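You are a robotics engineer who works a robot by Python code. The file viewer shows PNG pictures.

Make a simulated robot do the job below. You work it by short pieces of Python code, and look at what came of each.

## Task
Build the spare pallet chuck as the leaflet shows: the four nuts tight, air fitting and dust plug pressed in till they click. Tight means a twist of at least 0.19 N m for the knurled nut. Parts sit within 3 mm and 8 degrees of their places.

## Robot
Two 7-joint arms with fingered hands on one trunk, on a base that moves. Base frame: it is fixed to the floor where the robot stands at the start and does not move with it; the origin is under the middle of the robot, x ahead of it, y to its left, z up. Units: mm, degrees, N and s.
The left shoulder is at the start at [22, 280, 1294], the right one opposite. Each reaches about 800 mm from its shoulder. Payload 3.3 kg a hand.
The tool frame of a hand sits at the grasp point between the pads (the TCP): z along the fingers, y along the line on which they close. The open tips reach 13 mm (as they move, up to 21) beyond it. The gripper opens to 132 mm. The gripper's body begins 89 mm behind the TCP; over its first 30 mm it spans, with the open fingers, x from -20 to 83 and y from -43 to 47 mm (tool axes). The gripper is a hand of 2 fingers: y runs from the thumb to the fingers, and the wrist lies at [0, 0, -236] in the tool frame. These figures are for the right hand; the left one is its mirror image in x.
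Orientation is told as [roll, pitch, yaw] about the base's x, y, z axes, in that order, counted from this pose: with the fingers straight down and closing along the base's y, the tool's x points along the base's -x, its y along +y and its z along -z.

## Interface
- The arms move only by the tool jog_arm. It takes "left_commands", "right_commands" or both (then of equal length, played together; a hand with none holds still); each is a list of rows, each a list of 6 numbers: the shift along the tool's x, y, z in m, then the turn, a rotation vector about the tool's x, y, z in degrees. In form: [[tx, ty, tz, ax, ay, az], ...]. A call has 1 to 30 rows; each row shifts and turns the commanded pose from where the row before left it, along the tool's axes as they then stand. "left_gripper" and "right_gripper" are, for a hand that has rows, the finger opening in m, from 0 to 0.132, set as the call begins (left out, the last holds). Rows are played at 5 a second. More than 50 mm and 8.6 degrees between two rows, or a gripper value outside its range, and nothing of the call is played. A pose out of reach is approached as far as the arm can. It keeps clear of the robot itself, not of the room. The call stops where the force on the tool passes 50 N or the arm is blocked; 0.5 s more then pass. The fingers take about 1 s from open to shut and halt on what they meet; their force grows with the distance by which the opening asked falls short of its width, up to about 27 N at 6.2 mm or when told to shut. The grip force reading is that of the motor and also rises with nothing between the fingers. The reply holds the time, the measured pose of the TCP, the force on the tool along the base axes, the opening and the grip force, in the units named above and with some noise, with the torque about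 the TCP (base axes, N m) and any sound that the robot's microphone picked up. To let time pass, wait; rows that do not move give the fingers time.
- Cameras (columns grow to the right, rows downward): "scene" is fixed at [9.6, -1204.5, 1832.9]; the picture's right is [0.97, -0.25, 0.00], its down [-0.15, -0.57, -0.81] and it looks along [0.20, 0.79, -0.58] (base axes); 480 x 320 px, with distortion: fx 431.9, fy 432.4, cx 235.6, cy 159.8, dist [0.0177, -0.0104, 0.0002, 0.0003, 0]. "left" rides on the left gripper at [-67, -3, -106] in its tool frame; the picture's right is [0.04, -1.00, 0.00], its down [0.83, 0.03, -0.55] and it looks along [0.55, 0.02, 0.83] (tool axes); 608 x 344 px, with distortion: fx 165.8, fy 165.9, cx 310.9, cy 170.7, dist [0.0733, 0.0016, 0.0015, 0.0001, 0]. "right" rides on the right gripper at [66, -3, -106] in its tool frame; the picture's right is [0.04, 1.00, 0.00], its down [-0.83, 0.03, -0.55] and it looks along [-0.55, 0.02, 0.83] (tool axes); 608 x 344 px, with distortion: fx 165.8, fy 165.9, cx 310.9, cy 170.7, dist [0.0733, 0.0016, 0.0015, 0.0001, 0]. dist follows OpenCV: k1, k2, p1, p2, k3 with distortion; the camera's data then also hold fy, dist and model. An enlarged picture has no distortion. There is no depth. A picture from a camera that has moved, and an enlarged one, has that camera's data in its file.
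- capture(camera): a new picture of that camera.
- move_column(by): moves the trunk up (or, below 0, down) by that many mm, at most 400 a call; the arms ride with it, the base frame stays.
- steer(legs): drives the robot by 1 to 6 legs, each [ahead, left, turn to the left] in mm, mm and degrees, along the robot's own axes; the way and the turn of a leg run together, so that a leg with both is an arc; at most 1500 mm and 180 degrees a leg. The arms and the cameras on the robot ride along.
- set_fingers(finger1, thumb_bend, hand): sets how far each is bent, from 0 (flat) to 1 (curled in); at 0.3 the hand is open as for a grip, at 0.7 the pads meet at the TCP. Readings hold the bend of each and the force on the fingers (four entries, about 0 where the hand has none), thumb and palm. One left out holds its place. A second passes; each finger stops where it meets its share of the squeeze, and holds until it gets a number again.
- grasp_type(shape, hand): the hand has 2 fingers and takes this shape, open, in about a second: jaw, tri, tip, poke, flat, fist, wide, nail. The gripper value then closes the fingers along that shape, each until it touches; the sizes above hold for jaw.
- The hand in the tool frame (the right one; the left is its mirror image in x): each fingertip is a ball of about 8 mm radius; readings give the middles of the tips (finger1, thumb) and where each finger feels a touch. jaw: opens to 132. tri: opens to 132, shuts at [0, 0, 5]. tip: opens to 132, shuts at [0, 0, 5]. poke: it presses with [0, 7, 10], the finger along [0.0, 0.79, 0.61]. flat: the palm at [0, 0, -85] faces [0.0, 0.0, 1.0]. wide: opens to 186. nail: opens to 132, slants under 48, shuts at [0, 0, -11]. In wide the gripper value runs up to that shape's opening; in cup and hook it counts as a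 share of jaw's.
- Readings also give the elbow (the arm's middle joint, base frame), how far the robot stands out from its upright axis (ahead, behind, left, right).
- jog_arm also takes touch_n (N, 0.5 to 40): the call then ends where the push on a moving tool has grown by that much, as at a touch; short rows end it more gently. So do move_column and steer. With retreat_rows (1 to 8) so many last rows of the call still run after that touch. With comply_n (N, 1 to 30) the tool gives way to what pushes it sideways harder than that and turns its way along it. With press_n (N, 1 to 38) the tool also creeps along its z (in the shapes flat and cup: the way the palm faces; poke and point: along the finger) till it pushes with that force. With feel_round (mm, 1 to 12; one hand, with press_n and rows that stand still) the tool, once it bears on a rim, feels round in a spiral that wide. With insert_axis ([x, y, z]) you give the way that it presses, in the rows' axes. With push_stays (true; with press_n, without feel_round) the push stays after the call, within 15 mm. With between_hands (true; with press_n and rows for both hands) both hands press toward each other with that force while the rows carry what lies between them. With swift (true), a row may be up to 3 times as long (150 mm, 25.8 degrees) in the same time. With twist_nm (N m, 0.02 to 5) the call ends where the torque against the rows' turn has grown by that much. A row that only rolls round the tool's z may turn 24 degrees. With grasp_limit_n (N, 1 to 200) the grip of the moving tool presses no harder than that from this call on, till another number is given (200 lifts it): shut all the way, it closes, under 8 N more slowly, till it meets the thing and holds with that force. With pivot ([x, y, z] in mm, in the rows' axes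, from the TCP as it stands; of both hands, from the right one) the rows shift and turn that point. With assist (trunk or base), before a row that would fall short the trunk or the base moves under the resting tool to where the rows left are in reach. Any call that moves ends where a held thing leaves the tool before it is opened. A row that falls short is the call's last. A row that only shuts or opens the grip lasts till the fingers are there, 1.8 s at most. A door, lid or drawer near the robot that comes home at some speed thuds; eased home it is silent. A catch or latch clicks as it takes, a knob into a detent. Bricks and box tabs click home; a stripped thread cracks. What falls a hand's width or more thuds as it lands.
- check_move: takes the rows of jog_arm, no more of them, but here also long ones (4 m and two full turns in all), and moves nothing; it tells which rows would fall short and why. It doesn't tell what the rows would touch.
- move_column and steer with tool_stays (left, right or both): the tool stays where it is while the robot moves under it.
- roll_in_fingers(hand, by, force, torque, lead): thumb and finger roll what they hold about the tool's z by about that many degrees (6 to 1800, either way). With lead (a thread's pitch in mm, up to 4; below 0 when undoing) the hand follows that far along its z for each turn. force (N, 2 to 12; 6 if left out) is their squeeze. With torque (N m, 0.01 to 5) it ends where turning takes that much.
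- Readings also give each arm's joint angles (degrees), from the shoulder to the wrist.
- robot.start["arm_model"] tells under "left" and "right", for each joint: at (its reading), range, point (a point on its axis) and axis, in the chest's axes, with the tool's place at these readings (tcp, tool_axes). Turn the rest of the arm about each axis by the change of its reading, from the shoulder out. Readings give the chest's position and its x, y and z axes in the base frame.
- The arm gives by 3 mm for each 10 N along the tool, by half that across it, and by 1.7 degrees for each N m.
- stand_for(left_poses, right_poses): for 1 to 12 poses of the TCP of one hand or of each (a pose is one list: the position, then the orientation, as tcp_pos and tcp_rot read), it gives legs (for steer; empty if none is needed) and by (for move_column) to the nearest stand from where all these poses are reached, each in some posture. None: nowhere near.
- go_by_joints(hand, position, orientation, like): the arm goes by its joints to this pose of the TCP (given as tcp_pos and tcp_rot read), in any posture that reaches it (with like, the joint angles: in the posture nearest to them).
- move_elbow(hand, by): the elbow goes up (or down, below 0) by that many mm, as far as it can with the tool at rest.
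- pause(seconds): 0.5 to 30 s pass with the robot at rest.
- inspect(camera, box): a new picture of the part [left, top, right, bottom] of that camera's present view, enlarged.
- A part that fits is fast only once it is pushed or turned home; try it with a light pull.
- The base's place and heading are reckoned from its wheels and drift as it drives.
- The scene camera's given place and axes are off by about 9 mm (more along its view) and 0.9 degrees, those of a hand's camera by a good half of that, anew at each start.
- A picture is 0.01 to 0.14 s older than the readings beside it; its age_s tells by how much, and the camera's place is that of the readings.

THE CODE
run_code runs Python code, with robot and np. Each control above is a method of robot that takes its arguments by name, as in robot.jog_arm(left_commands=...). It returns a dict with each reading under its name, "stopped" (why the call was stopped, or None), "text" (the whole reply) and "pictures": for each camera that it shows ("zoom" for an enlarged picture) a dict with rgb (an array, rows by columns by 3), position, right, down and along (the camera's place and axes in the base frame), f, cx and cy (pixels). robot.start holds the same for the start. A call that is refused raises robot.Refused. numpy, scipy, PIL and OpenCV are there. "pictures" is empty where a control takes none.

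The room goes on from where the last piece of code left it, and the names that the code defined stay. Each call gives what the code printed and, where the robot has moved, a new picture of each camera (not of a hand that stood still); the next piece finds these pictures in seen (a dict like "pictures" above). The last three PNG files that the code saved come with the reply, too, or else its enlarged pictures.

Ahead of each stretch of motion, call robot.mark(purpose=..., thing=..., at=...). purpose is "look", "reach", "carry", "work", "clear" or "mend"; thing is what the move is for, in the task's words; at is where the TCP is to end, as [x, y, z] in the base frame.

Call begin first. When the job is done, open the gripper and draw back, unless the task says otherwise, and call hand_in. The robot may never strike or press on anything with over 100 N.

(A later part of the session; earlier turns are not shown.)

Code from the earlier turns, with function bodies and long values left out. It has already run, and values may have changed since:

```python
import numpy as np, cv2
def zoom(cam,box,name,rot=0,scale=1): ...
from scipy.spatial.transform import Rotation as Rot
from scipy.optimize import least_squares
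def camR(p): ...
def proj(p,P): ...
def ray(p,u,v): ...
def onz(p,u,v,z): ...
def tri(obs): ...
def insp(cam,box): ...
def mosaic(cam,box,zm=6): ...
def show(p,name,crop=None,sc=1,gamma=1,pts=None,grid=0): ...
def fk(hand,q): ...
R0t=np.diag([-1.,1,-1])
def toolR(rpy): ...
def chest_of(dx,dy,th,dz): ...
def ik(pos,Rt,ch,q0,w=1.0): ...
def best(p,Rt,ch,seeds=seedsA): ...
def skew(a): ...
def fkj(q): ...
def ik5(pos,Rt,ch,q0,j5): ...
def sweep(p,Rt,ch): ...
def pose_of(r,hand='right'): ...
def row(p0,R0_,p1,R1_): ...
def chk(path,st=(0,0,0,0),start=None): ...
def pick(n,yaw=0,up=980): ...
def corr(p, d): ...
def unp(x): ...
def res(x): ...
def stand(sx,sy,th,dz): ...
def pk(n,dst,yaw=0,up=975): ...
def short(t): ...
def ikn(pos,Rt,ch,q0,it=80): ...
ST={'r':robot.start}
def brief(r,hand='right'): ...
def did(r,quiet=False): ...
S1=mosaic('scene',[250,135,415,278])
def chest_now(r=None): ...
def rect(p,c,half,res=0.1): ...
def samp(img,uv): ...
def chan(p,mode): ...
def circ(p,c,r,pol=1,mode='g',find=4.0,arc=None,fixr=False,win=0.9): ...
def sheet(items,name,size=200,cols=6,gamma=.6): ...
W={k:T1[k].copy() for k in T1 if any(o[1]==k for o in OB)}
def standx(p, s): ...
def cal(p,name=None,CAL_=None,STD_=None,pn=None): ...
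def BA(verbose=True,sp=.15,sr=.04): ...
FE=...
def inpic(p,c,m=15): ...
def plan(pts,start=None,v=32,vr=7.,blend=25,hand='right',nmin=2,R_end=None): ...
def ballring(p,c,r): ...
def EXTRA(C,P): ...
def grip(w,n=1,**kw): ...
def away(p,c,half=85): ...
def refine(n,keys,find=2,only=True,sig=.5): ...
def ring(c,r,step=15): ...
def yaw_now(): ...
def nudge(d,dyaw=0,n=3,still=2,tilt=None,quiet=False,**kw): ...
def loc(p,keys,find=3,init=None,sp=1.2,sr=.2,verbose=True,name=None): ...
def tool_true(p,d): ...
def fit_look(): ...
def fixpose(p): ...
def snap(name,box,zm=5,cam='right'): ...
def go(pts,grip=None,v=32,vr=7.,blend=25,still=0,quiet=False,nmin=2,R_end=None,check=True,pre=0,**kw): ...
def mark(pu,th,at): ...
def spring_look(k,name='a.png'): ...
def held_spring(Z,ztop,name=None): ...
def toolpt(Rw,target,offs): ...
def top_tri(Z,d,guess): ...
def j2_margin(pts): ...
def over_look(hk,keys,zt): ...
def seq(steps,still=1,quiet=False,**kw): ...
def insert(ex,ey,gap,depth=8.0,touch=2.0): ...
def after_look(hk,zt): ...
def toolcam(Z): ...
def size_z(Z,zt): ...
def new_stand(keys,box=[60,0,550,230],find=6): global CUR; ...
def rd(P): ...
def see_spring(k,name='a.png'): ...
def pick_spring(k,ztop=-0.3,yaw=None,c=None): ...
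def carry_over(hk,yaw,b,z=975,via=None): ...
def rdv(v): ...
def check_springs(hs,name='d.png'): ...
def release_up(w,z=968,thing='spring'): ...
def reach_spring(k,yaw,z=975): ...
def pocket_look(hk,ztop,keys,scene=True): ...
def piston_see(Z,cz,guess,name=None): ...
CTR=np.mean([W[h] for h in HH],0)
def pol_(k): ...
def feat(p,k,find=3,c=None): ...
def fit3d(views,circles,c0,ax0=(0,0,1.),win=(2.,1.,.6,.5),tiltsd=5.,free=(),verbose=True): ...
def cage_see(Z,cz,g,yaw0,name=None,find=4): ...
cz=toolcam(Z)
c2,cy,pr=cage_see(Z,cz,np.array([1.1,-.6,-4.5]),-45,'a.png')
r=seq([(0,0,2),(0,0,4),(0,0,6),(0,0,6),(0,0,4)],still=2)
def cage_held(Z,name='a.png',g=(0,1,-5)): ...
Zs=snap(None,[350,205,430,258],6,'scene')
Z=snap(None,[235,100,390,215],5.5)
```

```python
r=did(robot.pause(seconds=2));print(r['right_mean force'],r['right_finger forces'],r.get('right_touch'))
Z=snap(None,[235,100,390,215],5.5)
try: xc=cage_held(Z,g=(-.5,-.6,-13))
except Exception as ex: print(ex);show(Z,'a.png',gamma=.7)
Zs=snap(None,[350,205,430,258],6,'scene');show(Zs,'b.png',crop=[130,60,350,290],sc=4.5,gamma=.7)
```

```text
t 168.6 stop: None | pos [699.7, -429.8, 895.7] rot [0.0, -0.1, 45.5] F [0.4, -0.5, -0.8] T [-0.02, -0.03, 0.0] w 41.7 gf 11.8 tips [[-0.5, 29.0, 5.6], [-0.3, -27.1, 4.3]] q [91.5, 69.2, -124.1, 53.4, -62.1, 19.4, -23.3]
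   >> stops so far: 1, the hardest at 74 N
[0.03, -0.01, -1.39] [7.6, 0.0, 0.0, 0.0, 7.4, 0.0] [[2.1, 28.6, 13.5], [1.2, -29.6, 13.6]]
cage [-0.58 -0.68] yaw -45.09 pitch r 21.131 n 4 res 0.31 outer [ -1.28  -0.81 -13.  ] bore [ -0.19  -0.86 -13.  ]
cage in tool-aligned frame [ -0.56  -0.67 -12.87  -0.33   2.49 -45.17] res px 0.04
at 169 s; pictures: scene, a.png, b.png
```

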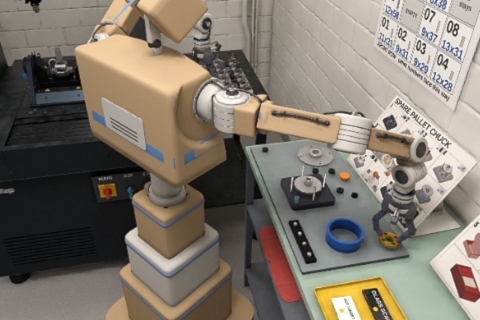

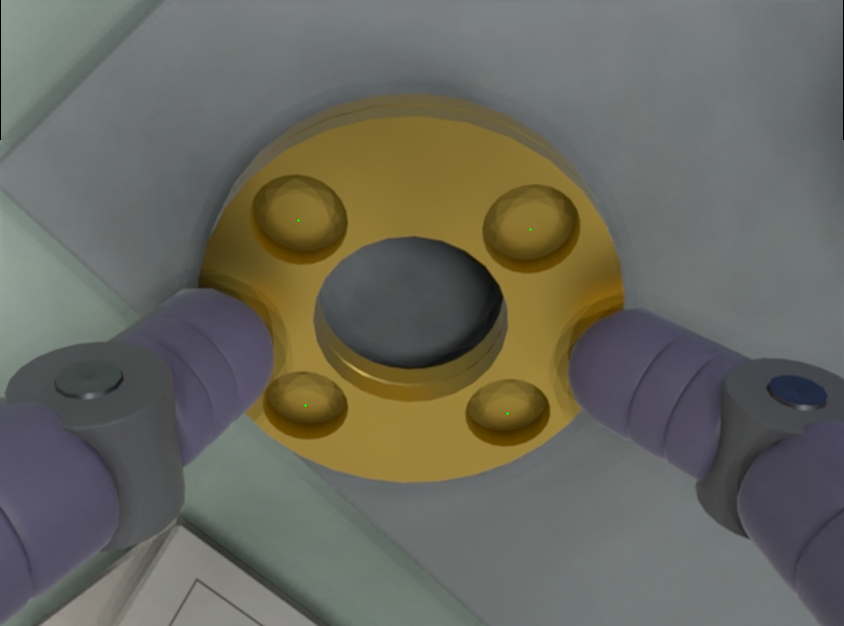

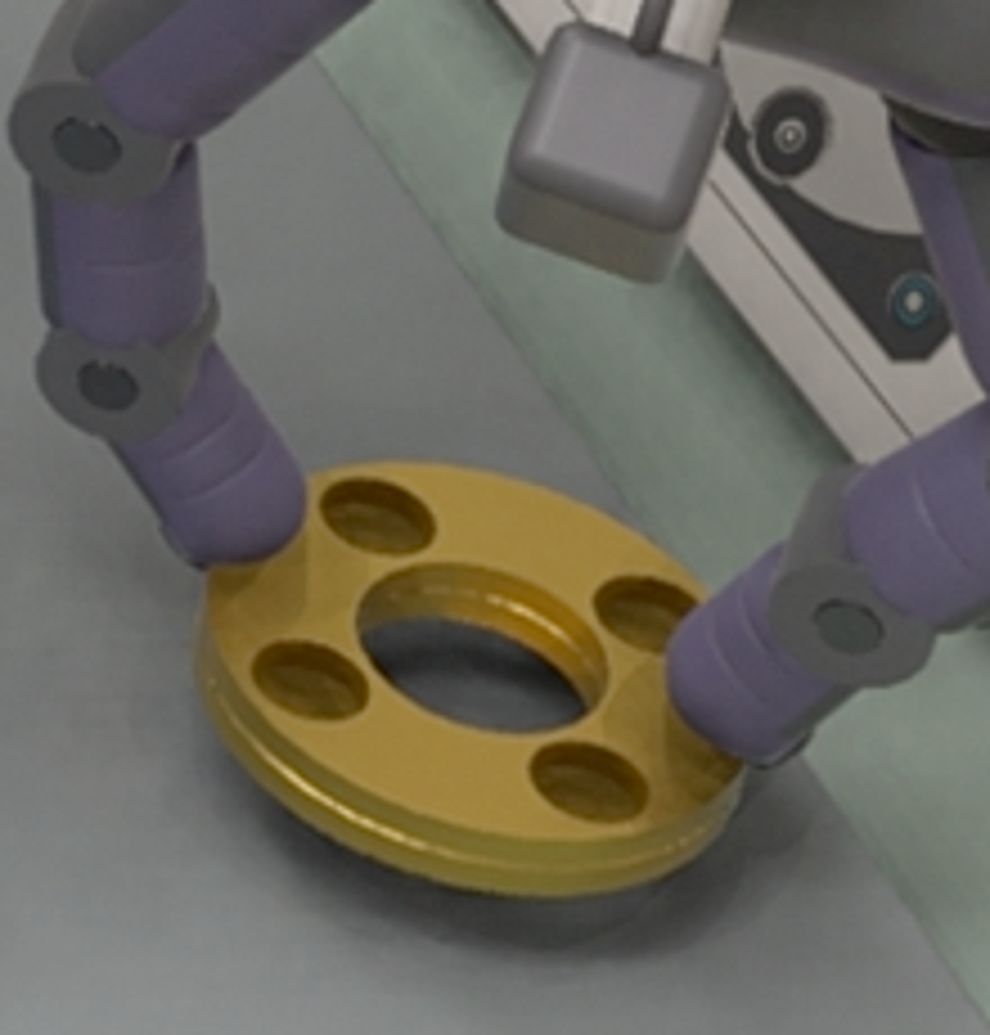

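```python
p,_=pose_of(ST['r']);T=rd(W['hubP']);Rw=toolR([.3,-2.5,42.3]);off=Rw@R0t@np.array([-.56,-.67,-12.9]);print(off)
pts=[(p[0]-25,p[1]+45,965,45),(T[0]-off[0],T[1]-off[1],975,42.3)];print(j2_margin(pts))
r=go(pts,v=15,vr=3,blend=40,still=1,R_end=(.3,-2.5));print(r['right_finger forces'])
Z=snap(None,[235,100,390,215],5.5);xc=cage_held(Z,g=(-.5,-.6,-13))
def cage_err(xc,d,V):
    t,R=tool_true(V,d);A=R@R0t;c=t+A@xc[:3];Rc=A@Rot.from_rotvec(np.radians([xc[3],xc[4],0])).as_matrix()@Rot.from_euler('z',xc[5],degrees=True).as_matrix()
    n=Rc[:,2];print('true-read',t-V['tcp'][0],'cage underside - hub top',c-8.2*n-W['hubP'],'tilt',np.degrees(n[:2]),'yaw',np.degrees(np.arctan2(Rc[1,0],Rc[0,0])));return c-8.2*n-W['hubP']
V=snap(None,[130,0,490,270],4.5);d=loc(V,['fitP','tN','tR','n1','n2','n3','cv1','cv4','cv3','n4'],name='c.png');e=cage_err(xc,d,V)
```

```text
[  0.41  -0.44 -12.92]
[20, 42]
t 174.7 stop: None | pos [547.0, -155.4, 974.1] rot [0.5, -2.2, 42.4] F [0.0, 0.7, -2.2] T [0.0, 0.03, 0.01] w 41.7 gf 11.9 tips [[-0.5, 29.0, 5.6], [-0.3, -27.1, 4.3]] q [104.7, 56.1, -112.7, 120.6, -75.1, -0.4, 53.9]
   >> right joints allow a turn about the tool's z of: [120.0, -230.0] | stops so far: 1, the hardest at 74 N
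[7.0, 0.0, 0.0, 0.0, 7.0, 0.0]
cage [-0.73 -0.68] yaw -45.08 pitch r 21.074 n 4 res 0.29 outer [ -1.37  -0.74 -13.  ] bore [ -0.54  -0.77 -13.  ]
cage in tool-aligned frame [ -0.51  -0.67 -13.25  -0.31   2.38 -45.15] res px 0.07
loc [ 1.55 -1.11 -1.65 -0.05  0.15  0.15] {'fitP': 0.28, 'tR': 0.1, 'n3': 0.11, 'cv1': 0.16, 'cv4': 0.2, 'cv3': 0.05, 'n4': 0.48}
true-read [-0.81  1.04  0.65] cage underside - hub top [-2.69 -1.12 26.36] tilt [0.14 0.16] yaw -2.6956690291371594
at 175 s; pictures: scene, right, a.png, c.png
```

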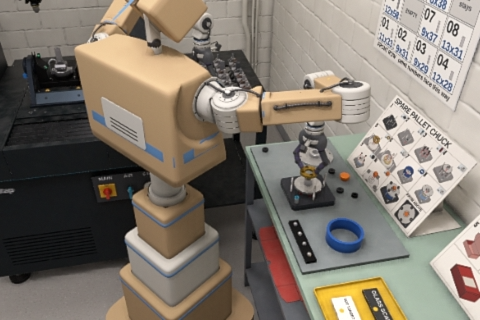

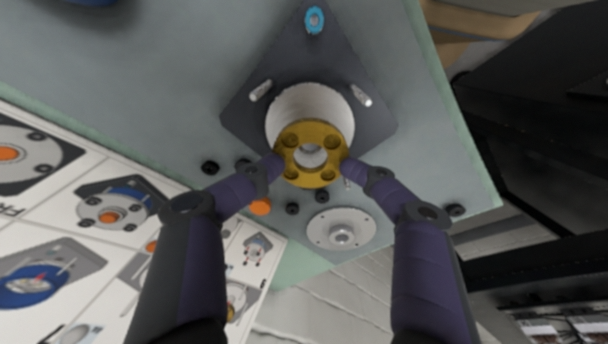

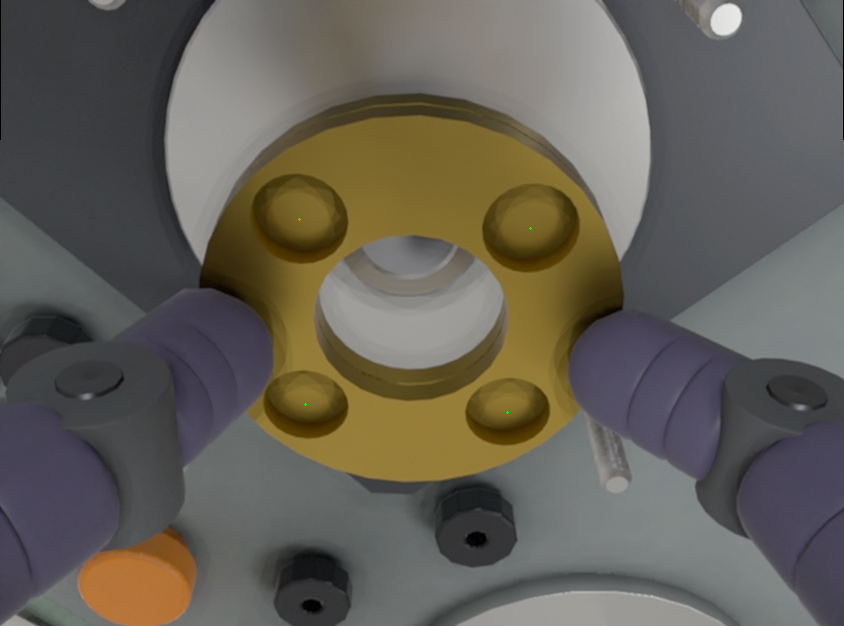

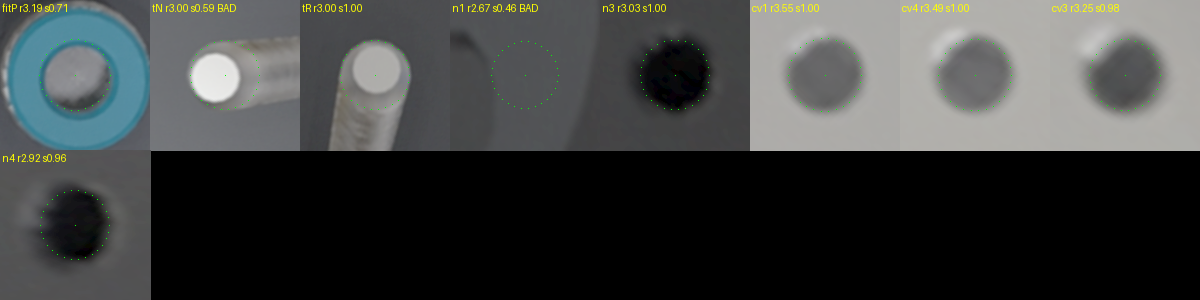

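```python
r=nudge(rdv([2.7,1.1,-23.4]),n=6,still=1,touch_n=2.5)
Z=snap(None,[235,100,390,215],5.5);xc=cage_held(Z,g=(-.5,-.6,-13),name='d.png')
V=snap(None,[130,0,490,270],4.5);d=loc(V,['fitP','tN','tR','n1','n2','n3','cv1','cv4','cv3','n4'],name='c.png');e=cage_err(xc,d,V)
cz=cal(V,None,pn=d);hp=W['hubP'];dsc=circ(cz,hp-[0,0,22.3],46.35,-1,'g',find=1,arc=[222-100,222+100],win=.8);print('piston disc seen',dsc[0]-hp,dsc[1:])
Zs=snap(None,[270,150,350,205],6,'scene');cs=cal(Zs);cc=hp+e+[0,0,8.2]
o=circ(cs,cc,29.4,-1,'yel',find=2,arc=away(cs,cc,60),fixr=True);print('scene cage - hand cage',o[0]-cc,o[2:])
pts=np.vstack([ring(cc,29.4,8),ring(cc,13.45),ring(hp,12.8),ring(hp,8.65)])
show(Z,'a.png',gamma=.7,pts=proj(cal(Z,None,pn=d),pts));show(Zs,'b.png',crop=[100,40,380,280],sc=3.5,gamma=.8,pts=proj(cs,pts))
```

```text
t 176.3 stop: None | pos [548.9, -154.1, 950.6] rot [0.4, -2.2, 42.3] F [-0.2, 0.3, -1.2] T [0.03, 0.0, 0.0] w 41.7 gf 11.7 tips [[-0.5, 29.0, 5.6], [-0.3, -27.1, 4.3]] q [103.0, 54.9, -115.9, 118.4, -71.2, -2.6, 52.5]
   >> right joints allow a turn about the tool's z of: [120.0, -220.0] | stops so far: 1, the hardest at 74 N
cage [-0.73 -0.68] yaw -45.07 pitch r 21.081 n 4 res 0.28 outer [ -1.23  -0.8  -13.  ] bore [ -0.51  -0.68 -13.  ]
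cage in tool-aligned frame [ -0.51  -0.66 -13.25  -0.32   2.31 -45.15] res px 0.05
loc [ 0.8  -0.72 -1.12 -0.05  0.01  0.18] {'fitP': 0.23, 'tR': 0.09, 'n2': 0.31, 'n3': 0.05, 'cv1': 0.12, 'cv4': 0.26, 'cv3': 0.21, 'n4': 0.44}
true-read [-0.04  1.15  0.44] cage underside - hub top [-0.02  0.3   2.65] tilt [0.09 0.12] yaw -2.6997296690071093
piston disc seen [ -0.17  -0.05 -22.3 ] (np.float64(46.243820428466364), 0.06928348619348704, np.float64(0.7910447761194029))
scene cage - hand cage [ 2.99 -1.68  0.  ] (0.316687313679019, np.float64(0.575))
at 176 s; pictures: scene, right, c.png, a.png, b.png
```

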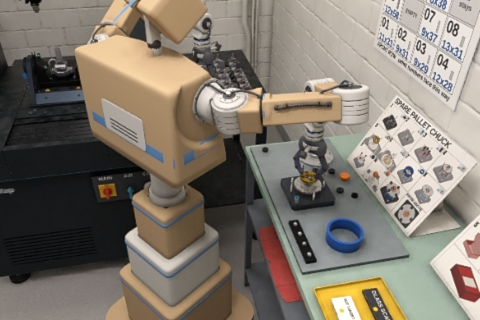

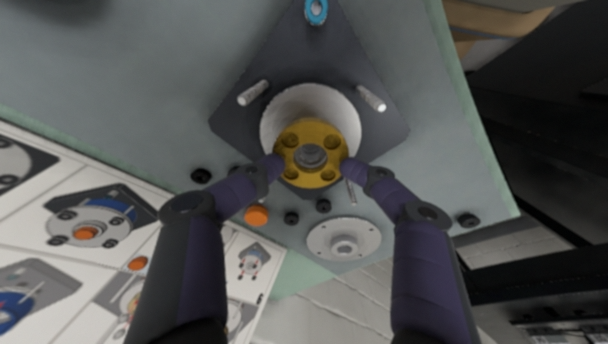

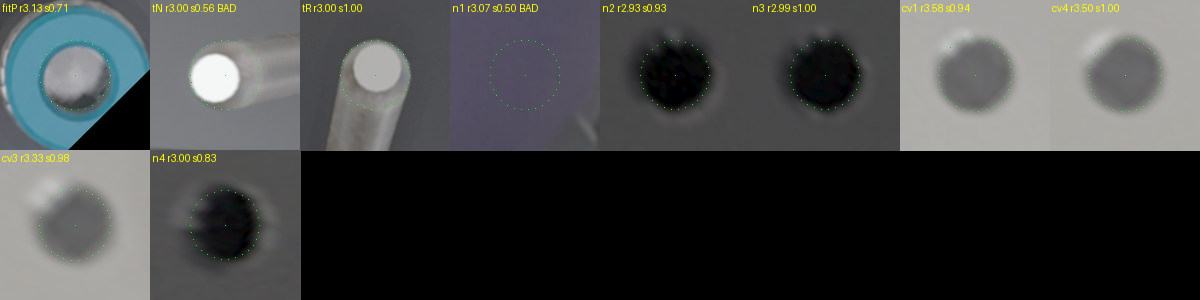

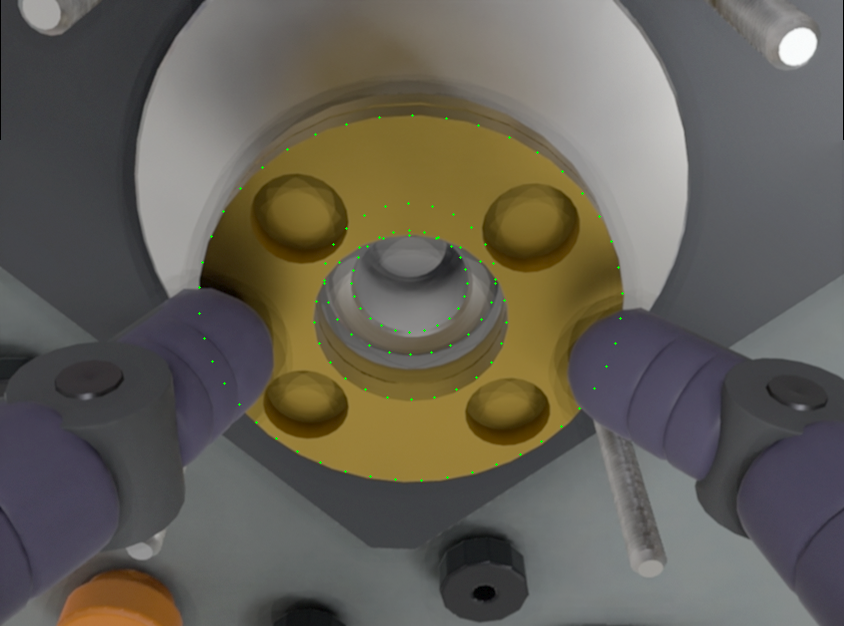

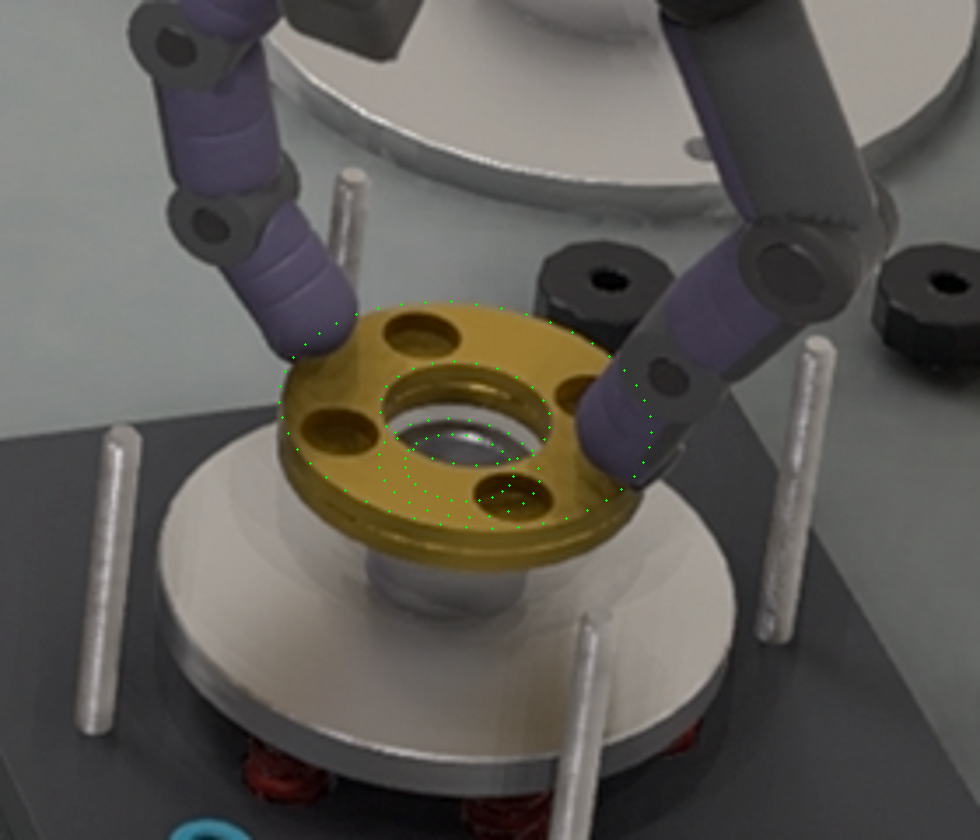

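```python
r=seq([(-.05,-.15,-.6)]*2+[(0,0,-2.0)]*3+[(0,0,-3)]*6,still=2,touch_n=2.0);print(r.get('right_mean force'),r['right_finger forces'])
Z=snap(None,[235,100,390,215],5.5);xc=cage_held(Z,g=(-.5,-.6,-13))
e=cage_err(xc,d,Z)
Zs=snap(None,[270,150,350,205],6,'scene');show(Zs,'b.png',crop=[100,60,380,300],sc=3.5,gamma=.8)
```

```text
t 179.4 stop: stopped in row 13 (right hand): the force on the tool changed by as much as was asked; the commanded pose now lies on the row's line, as far along as the tool got | pos [549.4, -154.2, 927.1] rot [0.4, -2.2, 42.3] F [-0.2, 0.4, -1.6] T [0.01, 0.0, 0.0] w 41.6 gf 12.1 tips [[-0.5, 29.0, 5.6], [-0.3, -27.1, 4.3]] q [99.1, 54.4, -116.7, 116.1, -68.3, -5.6, 50.5]
   >> right joints allow a turn about the tool's z of: [120.0, -220.0] | stops so far: 1, the hardest at 74 N | stopped in row 13 (right hand): the force on the tool changed by as much as was asked; the commanded pose now lies on the row's line, as far along as the tool got
[0.2, 0.1, 0.76] [7.3, 0.0, 0.1, 0.0, 7.2, 0.1]
cage [-0.67 -0.55] yaw -45.37 pitch r 21.181 n 3 res 0.22 outer [ -1.54  -0.65 -13.  ] bore [ -0.54  -0.61 -13.  ]
cage in tool-aligned frame [ -0.6   -0.51 -13.22  -0.94   2.3  -45.34] res px 0.0
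true-read [-0.04  1.15  0.44] cage underside - hub top [  0.37   0.19 -20.82] tilt [-0.33  0.58] yaw -2.9019906716580066
at 179 s; pictures: scene, right, a.png, b.png
```

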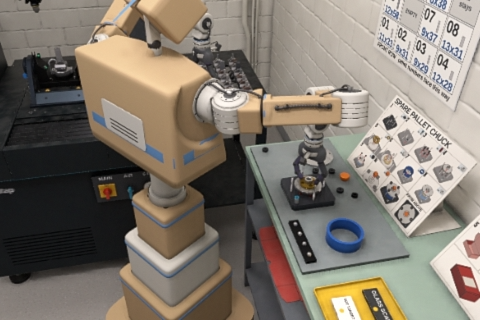

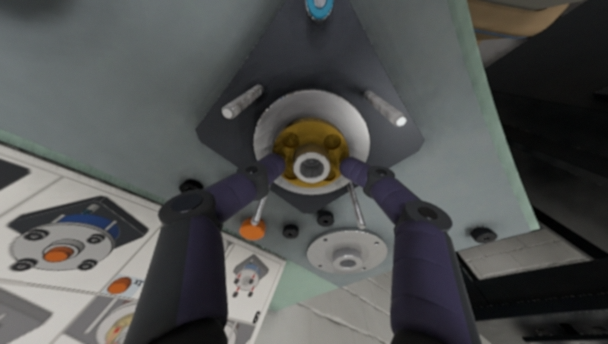

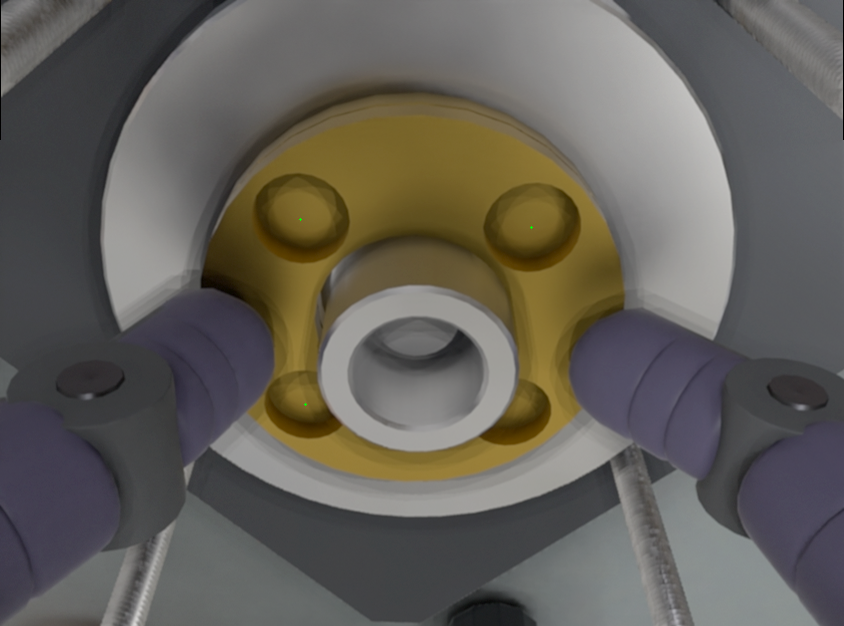

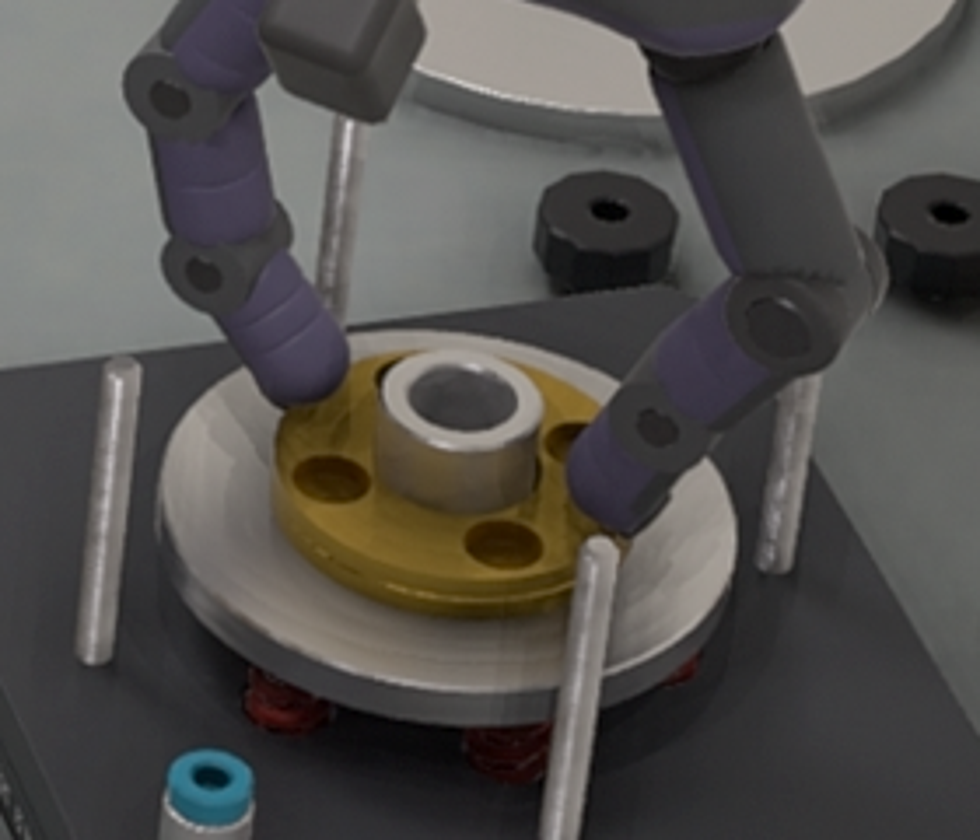

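```python
release_up(56,985,'cage')
V=snap(None,[130,0,490,270],4.5);d=loc(V,['fitP','tN','tR','n1','n2','n3','cv1','cv4','cv3','n4'],name='c.png');cz=cal(V,None,pn=d)
Zs=snap(None,[270,155,350,210],6,'scene');cs=cal(Zs)
g=W['hubP']-[0,0,14.2]
c1,y1,p1=cage_see(V,cz,g,-2.9,'a.png',find=1.5)
for k in range(4):
    a=np.radians(y1+90*k);q=c1+21.38*np.array([np.cos(a),np.sin(a),0]);u=circ(cz,q,6.25,1,'lin',find=1);v=circ(cs,q,6.25,1,'lin',find=1.5)
    X,e=tri([(cz,*proj(cz,u[0])[0]),(cs,*proj(cs,v[0])[0])]);print(k,X-CTR,np.round(e,2),round(u[3],2),round(v[3],2))
cs1=cal(S1);b=W['ball1'];u,v=proj(cs1,b)[0]
tr=[b+[x_,y_,z_] for z_ in(-4,-13) for x_ in(-14,14) for y_ in np.arange(-20,22,3)]
show(S1,'b.png',crop=[u-60,v-45,u+60,v+75],sc=7,gamma=.45,pts=proj(cs1,np.vstack([ballring(cs1,b,6),tr])))
```

```text
loc [ 0.17 -1.26 -1.23 -0.01 -0.09  0.08] {'fitP': 0.28, 'tR': 0.07, 'n2': 0.2, 'n3': 0.06, 'cv1': 0.12, 'cv4': 0.21, 'cv3': 0.12, 'n4': 0.41}
cage [ 550.41 -153.83] yaw -2.66 pitch r 21.588 n 3 res 0.01 outer [ 550.72 -153.57  912.73] bore [ 550.25 -153.98  912.73]
0 [21.8  -1.26 31.22] [0.05 0.05] 0.79 1.0
1 [ 1.64 20.97 31.38] [0.41 0.41] 0.69 0.29
2 [-21.07   0.66  31.32] [0.09 0.09] 1.0 1.0
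3 [ -0.67 -21.74  31.38] [0.08 0.08] 0.98 1.0
at 182 s; pictures: scene, right, c.png, a.png, b.png
```

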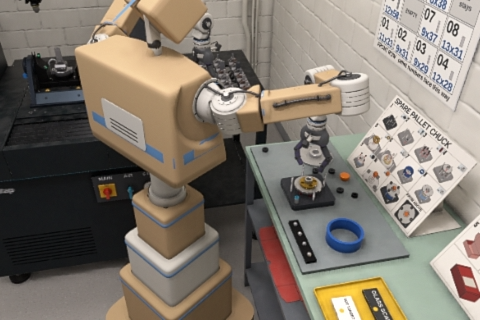

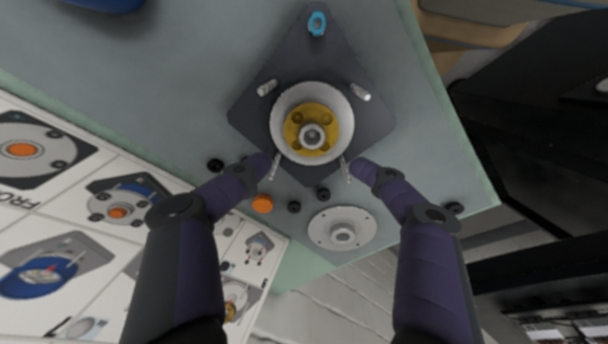

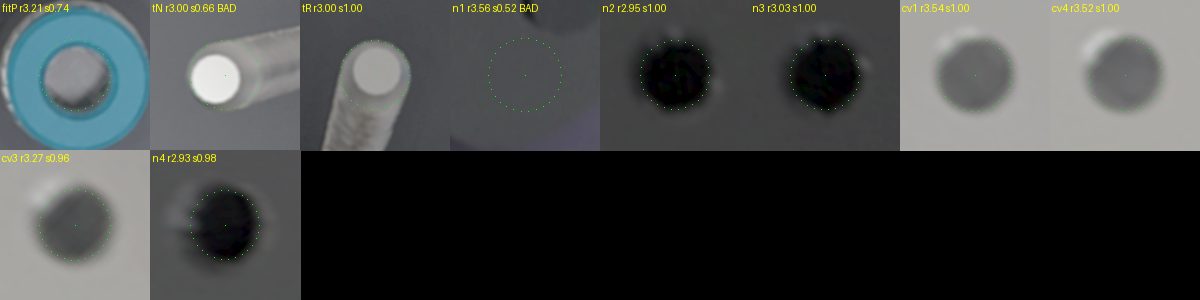

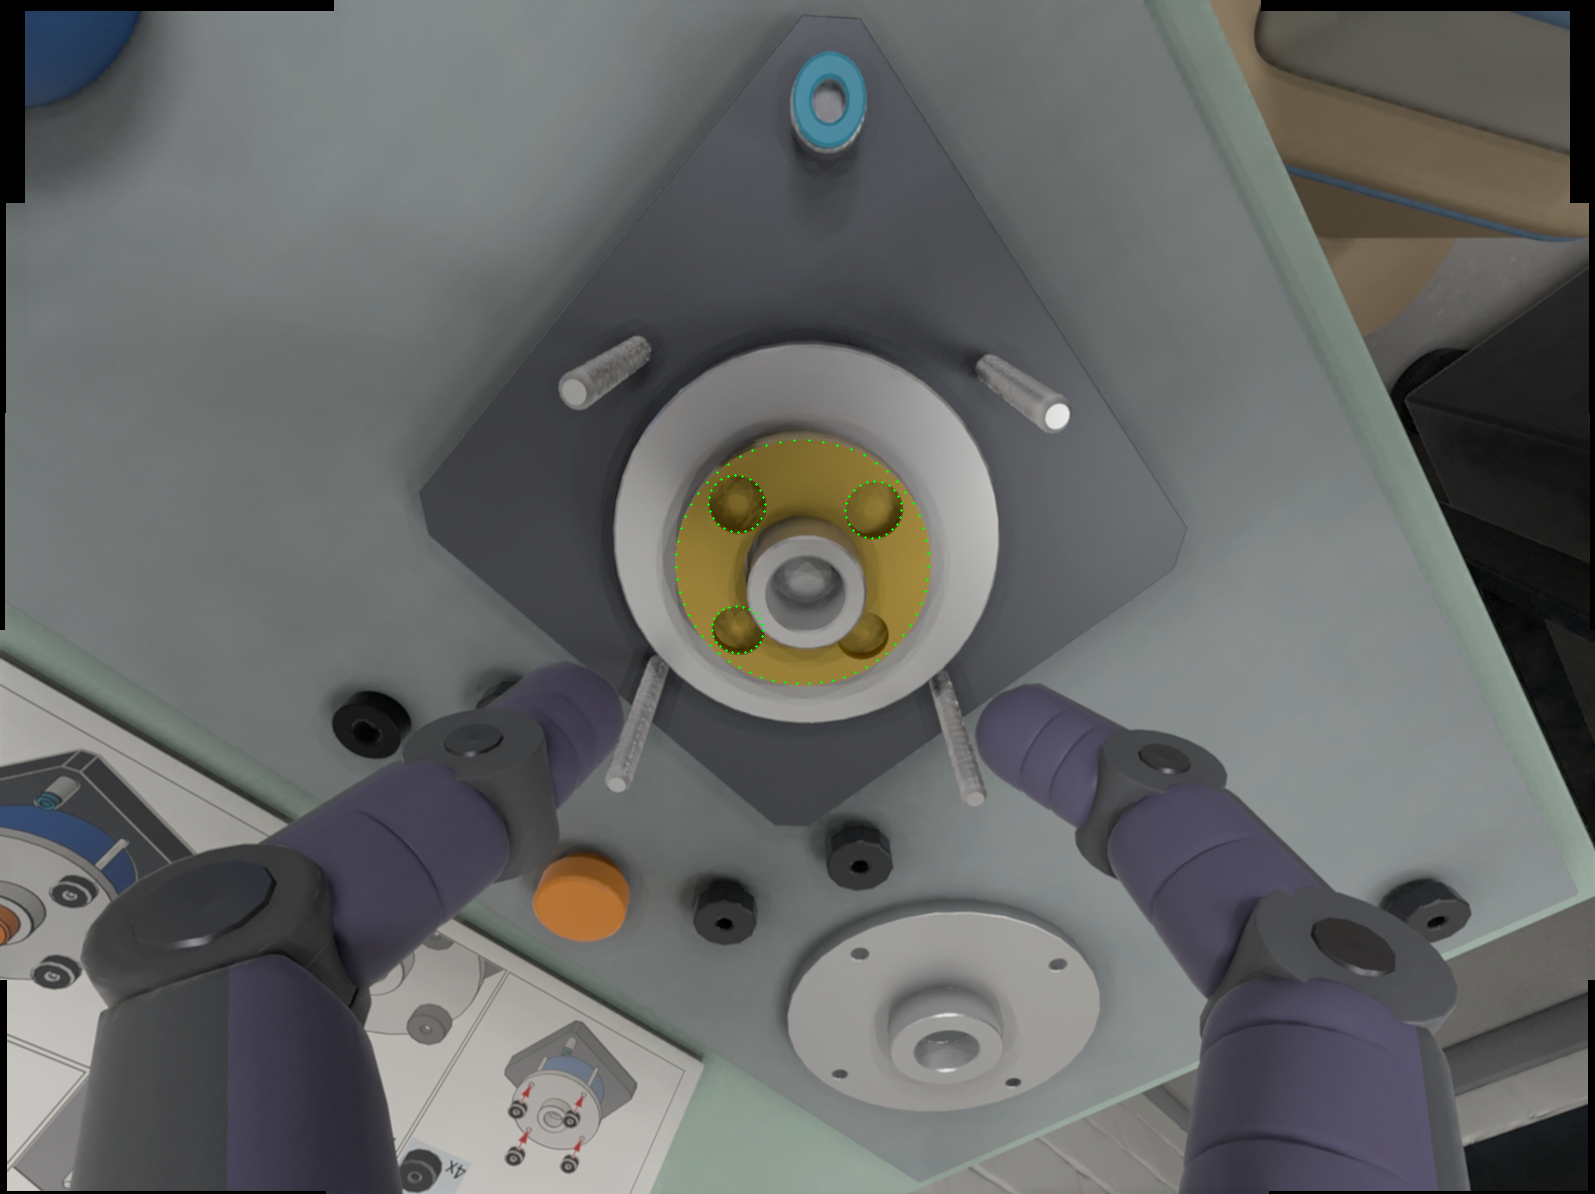

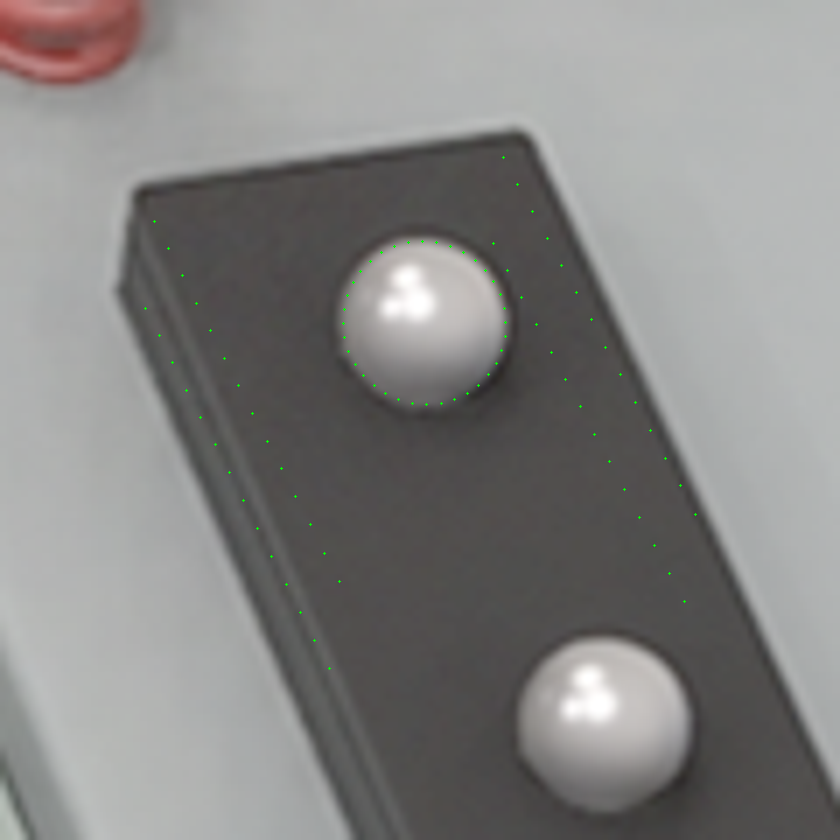

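```python
CC=CTR+[.35,-.3,31.2]
for k in range(4):
    a=np.radians(-2.66+90*k);W[f'pk{k}']=CC+21.38*np.array([np.cos(a),np.sin(a),0]);FE[f'pk{k}']=(6.25,1,'lin')
mark('reach','ball',W['ball1'])
r=did(robot.steer(legs=[[0,0,-21]]));print(r['robot x, y, heading'])
r=did(robot.grasp_type(shape='nail',hand='right'))
def ballfit(p,g,r=6.0,find=3.,win=1.0):
    """sphere silhouette (bright on dark); returns centre on the plane z=g[2] and the radius seen there"""
    g=np.array(g,float);im=chan(p,'g')
    def pts(c,r_,dr=0):
        d=c-p['position'];L=np.linalg.norm(d);d=d/L;a=np.cross(d,[1,0,0.01]);a/=np.linalg.norm(a);b=np.cross(d,a);t=np.radians(np.arange(0,360,5))
        U=np.cos(t)[:,None]*a+np.sin(t)[:,None]*b;return c+U*(r_/np.sqrt(1-(r_/L)**2)+dr),U
    dl=max(.2,1.2*np.linalg.norm(g-p['position'])/p['f']);best=None
    for ox in np.arange(-find,find+.01,.4):
        for oy in np.arange(-find,find+.01,.4):
            P,U=pts(g+[ox,oy,0],r);G=samp(im,proj(p,P-U*dl))-samp(im,proj(p,P+U*dl));sc=np.mean(np.sign(G)*np.sqrt(np.abs(G)))
            if best is None or sc>best[0]: best=(sc,g+[ox,oy,0])
    c=best[1];rr=r
    for it in range(3):
        P,U=pts(c,rr);ds=np.linspace(-win,win,31)*(1 if it==0 else .6);Q=(P[:,None]+U[:,None]*ds[None,:,None]).reshape(-1,3);Un=np.repeat(U,31,0)
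        G=(samp(im,proj(p,Q-Un*dl))-samp(im,proj(p,Q+Un*dl))).reshape(-1,31);k=G.argmax(1);gm=G.max(1);Wt=np.clip(G-.6*gm[:,None],0,None);dd=(Wt*ds).sum(1)/(Wt.sum(1)+1e-9)
        ok=(k>0)&(k<30)&(gm>4);E=(P+U*dd[:,None])[ok]-p['position'];E/=np.linalg.norm(E,axis=1)[:,None]
        if ok.sum()<8: return c,rr,0
        s=least_squares(lambda x:np.linalg.norm(np.cross(np.r_[x[:2],g[2]]-p['position'],E),axis=1)-x[2],[c[0],c[1],rr],loss='cauchy',f_scale=.08);c=np.r_[s.x[:2],g[2]];rr=s.x[2]
    return c,rr,float((np.abs(s.fun)<.2).sum()/72)
_feat=feat
def feat(p,k,find=3,c=None):
    if k.startswith('ball'):
        c1,r,sh=ballfit(p,W[k],find=find);return c1,r,0,sh,sh>.6 and abs(r-6)<.4
    return _feat(p,k,find,c)
V,d=new_stand(['fitP','n1','n2','n3','cg1','ball1','ball2','ball3','pk3','pk2','pk0'][:4]+['ball1','ball2','ball3','pk3','pk2','pk0'])
```

```text
t 183.4 stop: None | pos [477.7, -319.1, 986.2] rot [0.2, -0.1, 20.8] F [-0.5, 0.0, 0.3] T [-0.01, -0.01, -0.02] w 55.4 gf 0.1 tips [[-0.6, 36.5, 5.1], [-0.5, -37.1, 4.7]] q [110.5, 53.3, -117.6, 118.3, -74.4, 5.1, 53.7]
   >> stops so far: 1, the hardest at 74 N
[79.5, -47.7, 12.0]
t 184.3 stop: None | pos [478.0, -319.3, 986.0] rot [0.2, -0.1, 20.9] F [0.6, 0.9, 0.0] T [-0.03, -0.01, 0.03] w 127.0 gf 0.0 tips [[-0.7, 73.1, 5.6], [-0.3, -74.3, 5.9]] q [110.5, 53.4, -117.6, 118.3, -74.4, 5.1, 53.6]
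   >> stops so far: 1, the hardest at 74 N
loc [ 0.95 -0.11  1.51 -0.01 -0.44  0.52] {'fitP': 0.1, 'ball1': 0.22, 'ball2': 0.27, 'ball3': 0.11, 'pk3': 0.08, 'pk2': 0.05}
stand 4 [-0.51  4.3   0.68] dz -1.3283955543963657 tilt [0.07 0.05]
loc [ 0.01 -0.6   1.04 -0.03 -0.03 -0.02] {'fitP': 0.08, 'ball1': 0.2, 'ball2': 0.27, 'ball3': 0.15, 'pk3': 0.08, 'pk2': 0.04}
at 184 s; pictures: scene, right, left, c.png, a.png
```

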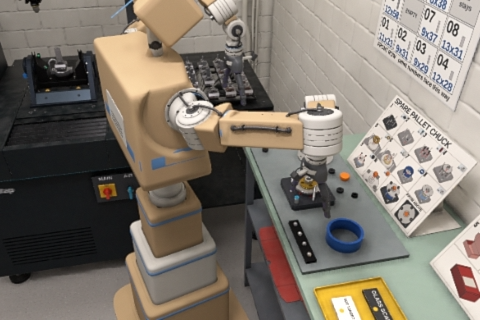

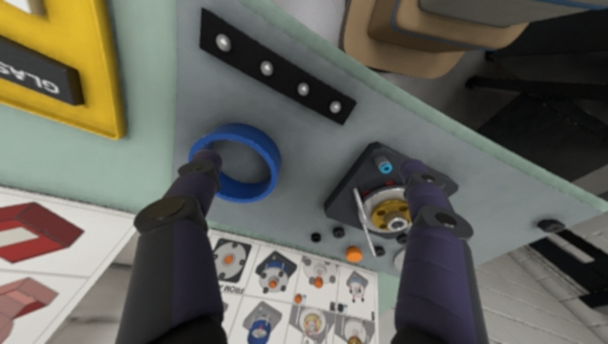

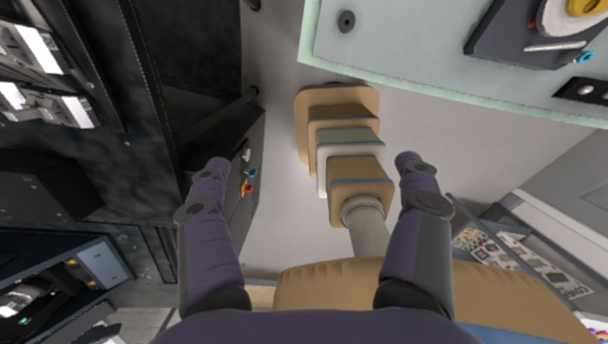

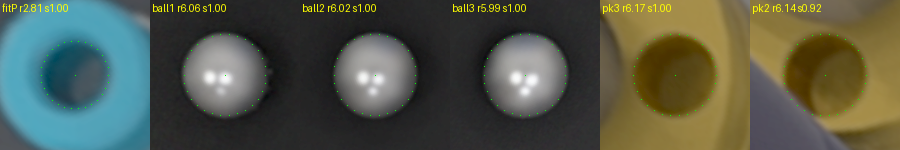

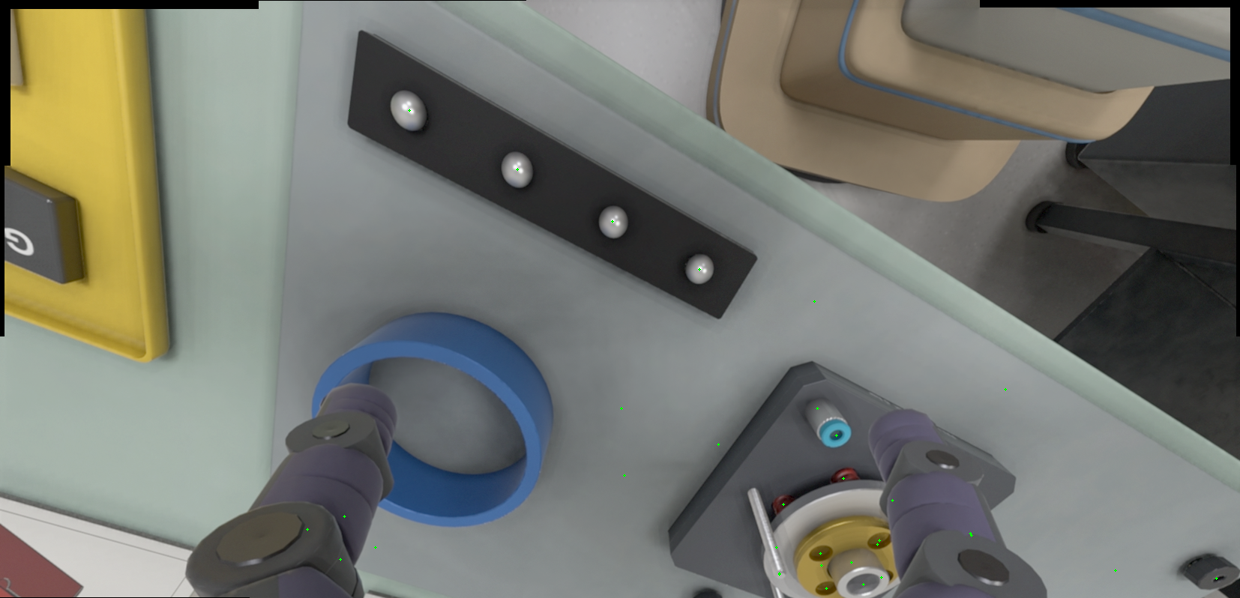

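```python
cz=cal(V,None,pn=d);cs1=cal(S1)
for i in range(1,5):
    k=f'ball{i}';a=ballfit(cz,W[k]);b=ballfit(cs1,W[k]);X,e=tri([(cz,*proj(cz,a[0])[0]),(cs1,*proj(cs1,b[0])[0])]);print(k,X,X-W[k],np.round(e,2),round(a[1],2),round(b[1],2));W[k]=X
u,v=proj(cs1,W['ball1'])[0]
for a,b in [((757,258),(231,517)),((720,319),(289,509)),((348,126),(399,750)),((360,31),(335,761))]:
    print('tray corner',tri([(cz,a[0]/.75,a[1]/.75),(cs1,*b)]))
OFF=np.array([0,0,-1.]);s=rd(W['ball1']);p,_=pose_of(ST['r'])
pts=[(s[0],s[1],945,75),(s[0],s[1],905,87)];print(j2_margin(pts))
r=go(pts,grip=22,blend=25,still=3,v=24);print(r['right_bend'])
Z=snap(None,[225,100,400,235],5);Zs=snap(None,[255,180,335,240],6,'scene')
show(Z,'a.png',gamma=.6,grid=100);show(Zs,'b.png',sc=2.4,gamma=.6,grid=50)
```

```text
ball1 [ 452.36 -296.44  874.72] [-0.24 -0.13  0.34] [0. 0.] 6.06 6.03
ball2 [ 450.31 -338.49  874.64] [0.01 0.26 0.25] [0.04 0.04] 6.02 6.0
ball3 [ 448.26 -380.56  874.71] [-0.06 -0.05  0.33] [0.08 0.08] 6.0 5.94
ball4 [ 446.13 -422.83  874.91] [-0.01 -0.15  0.53] [0.18 0.18] 5.95 5.97
tray corner (array([ 438.1 , -274.32,  870.64]), [np.float64(0.4107306198659779), np.float64(0.4107306198656728)])
tray corner (array([ 469.46, -275.78,  870.48]), [np.float64(0.2550158002030251), np.float64(0.2550158002029457)])
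tray corner (array([ 460.46, -444.74,  871.33]), [np.float64(0.5746026373257526), np.float64(0.5746026373255063)])
tray corner (array([ 429.16, -443.2 ,  870.75]), [np.float64(1.244127448153954), np.float64(1.2441274481538964)])
[44, 45]
t 187.5 stop: None | pos [451.1, -299.9, 904.8] rot [0.3, 0.2, 87.1] F [0.1, 0.6, 0.2] T [0.03, -0.02, -0.06] w 22.0 gf 0.1 tips [[-0.4, 18.1, -11.2], [0.7, -19.8, -11.1]] q [99.0, 48.0, -123.6, 118.6, -63.5, -7.5, -8.2]
   >> right joints allow a turn about the tool's z of: [180.0, -160.0] | stops so far: 1, the hardest at 74 N
[0.69, 0.53]
at 188 s; pictures: scene, right, a.png, b.png
```

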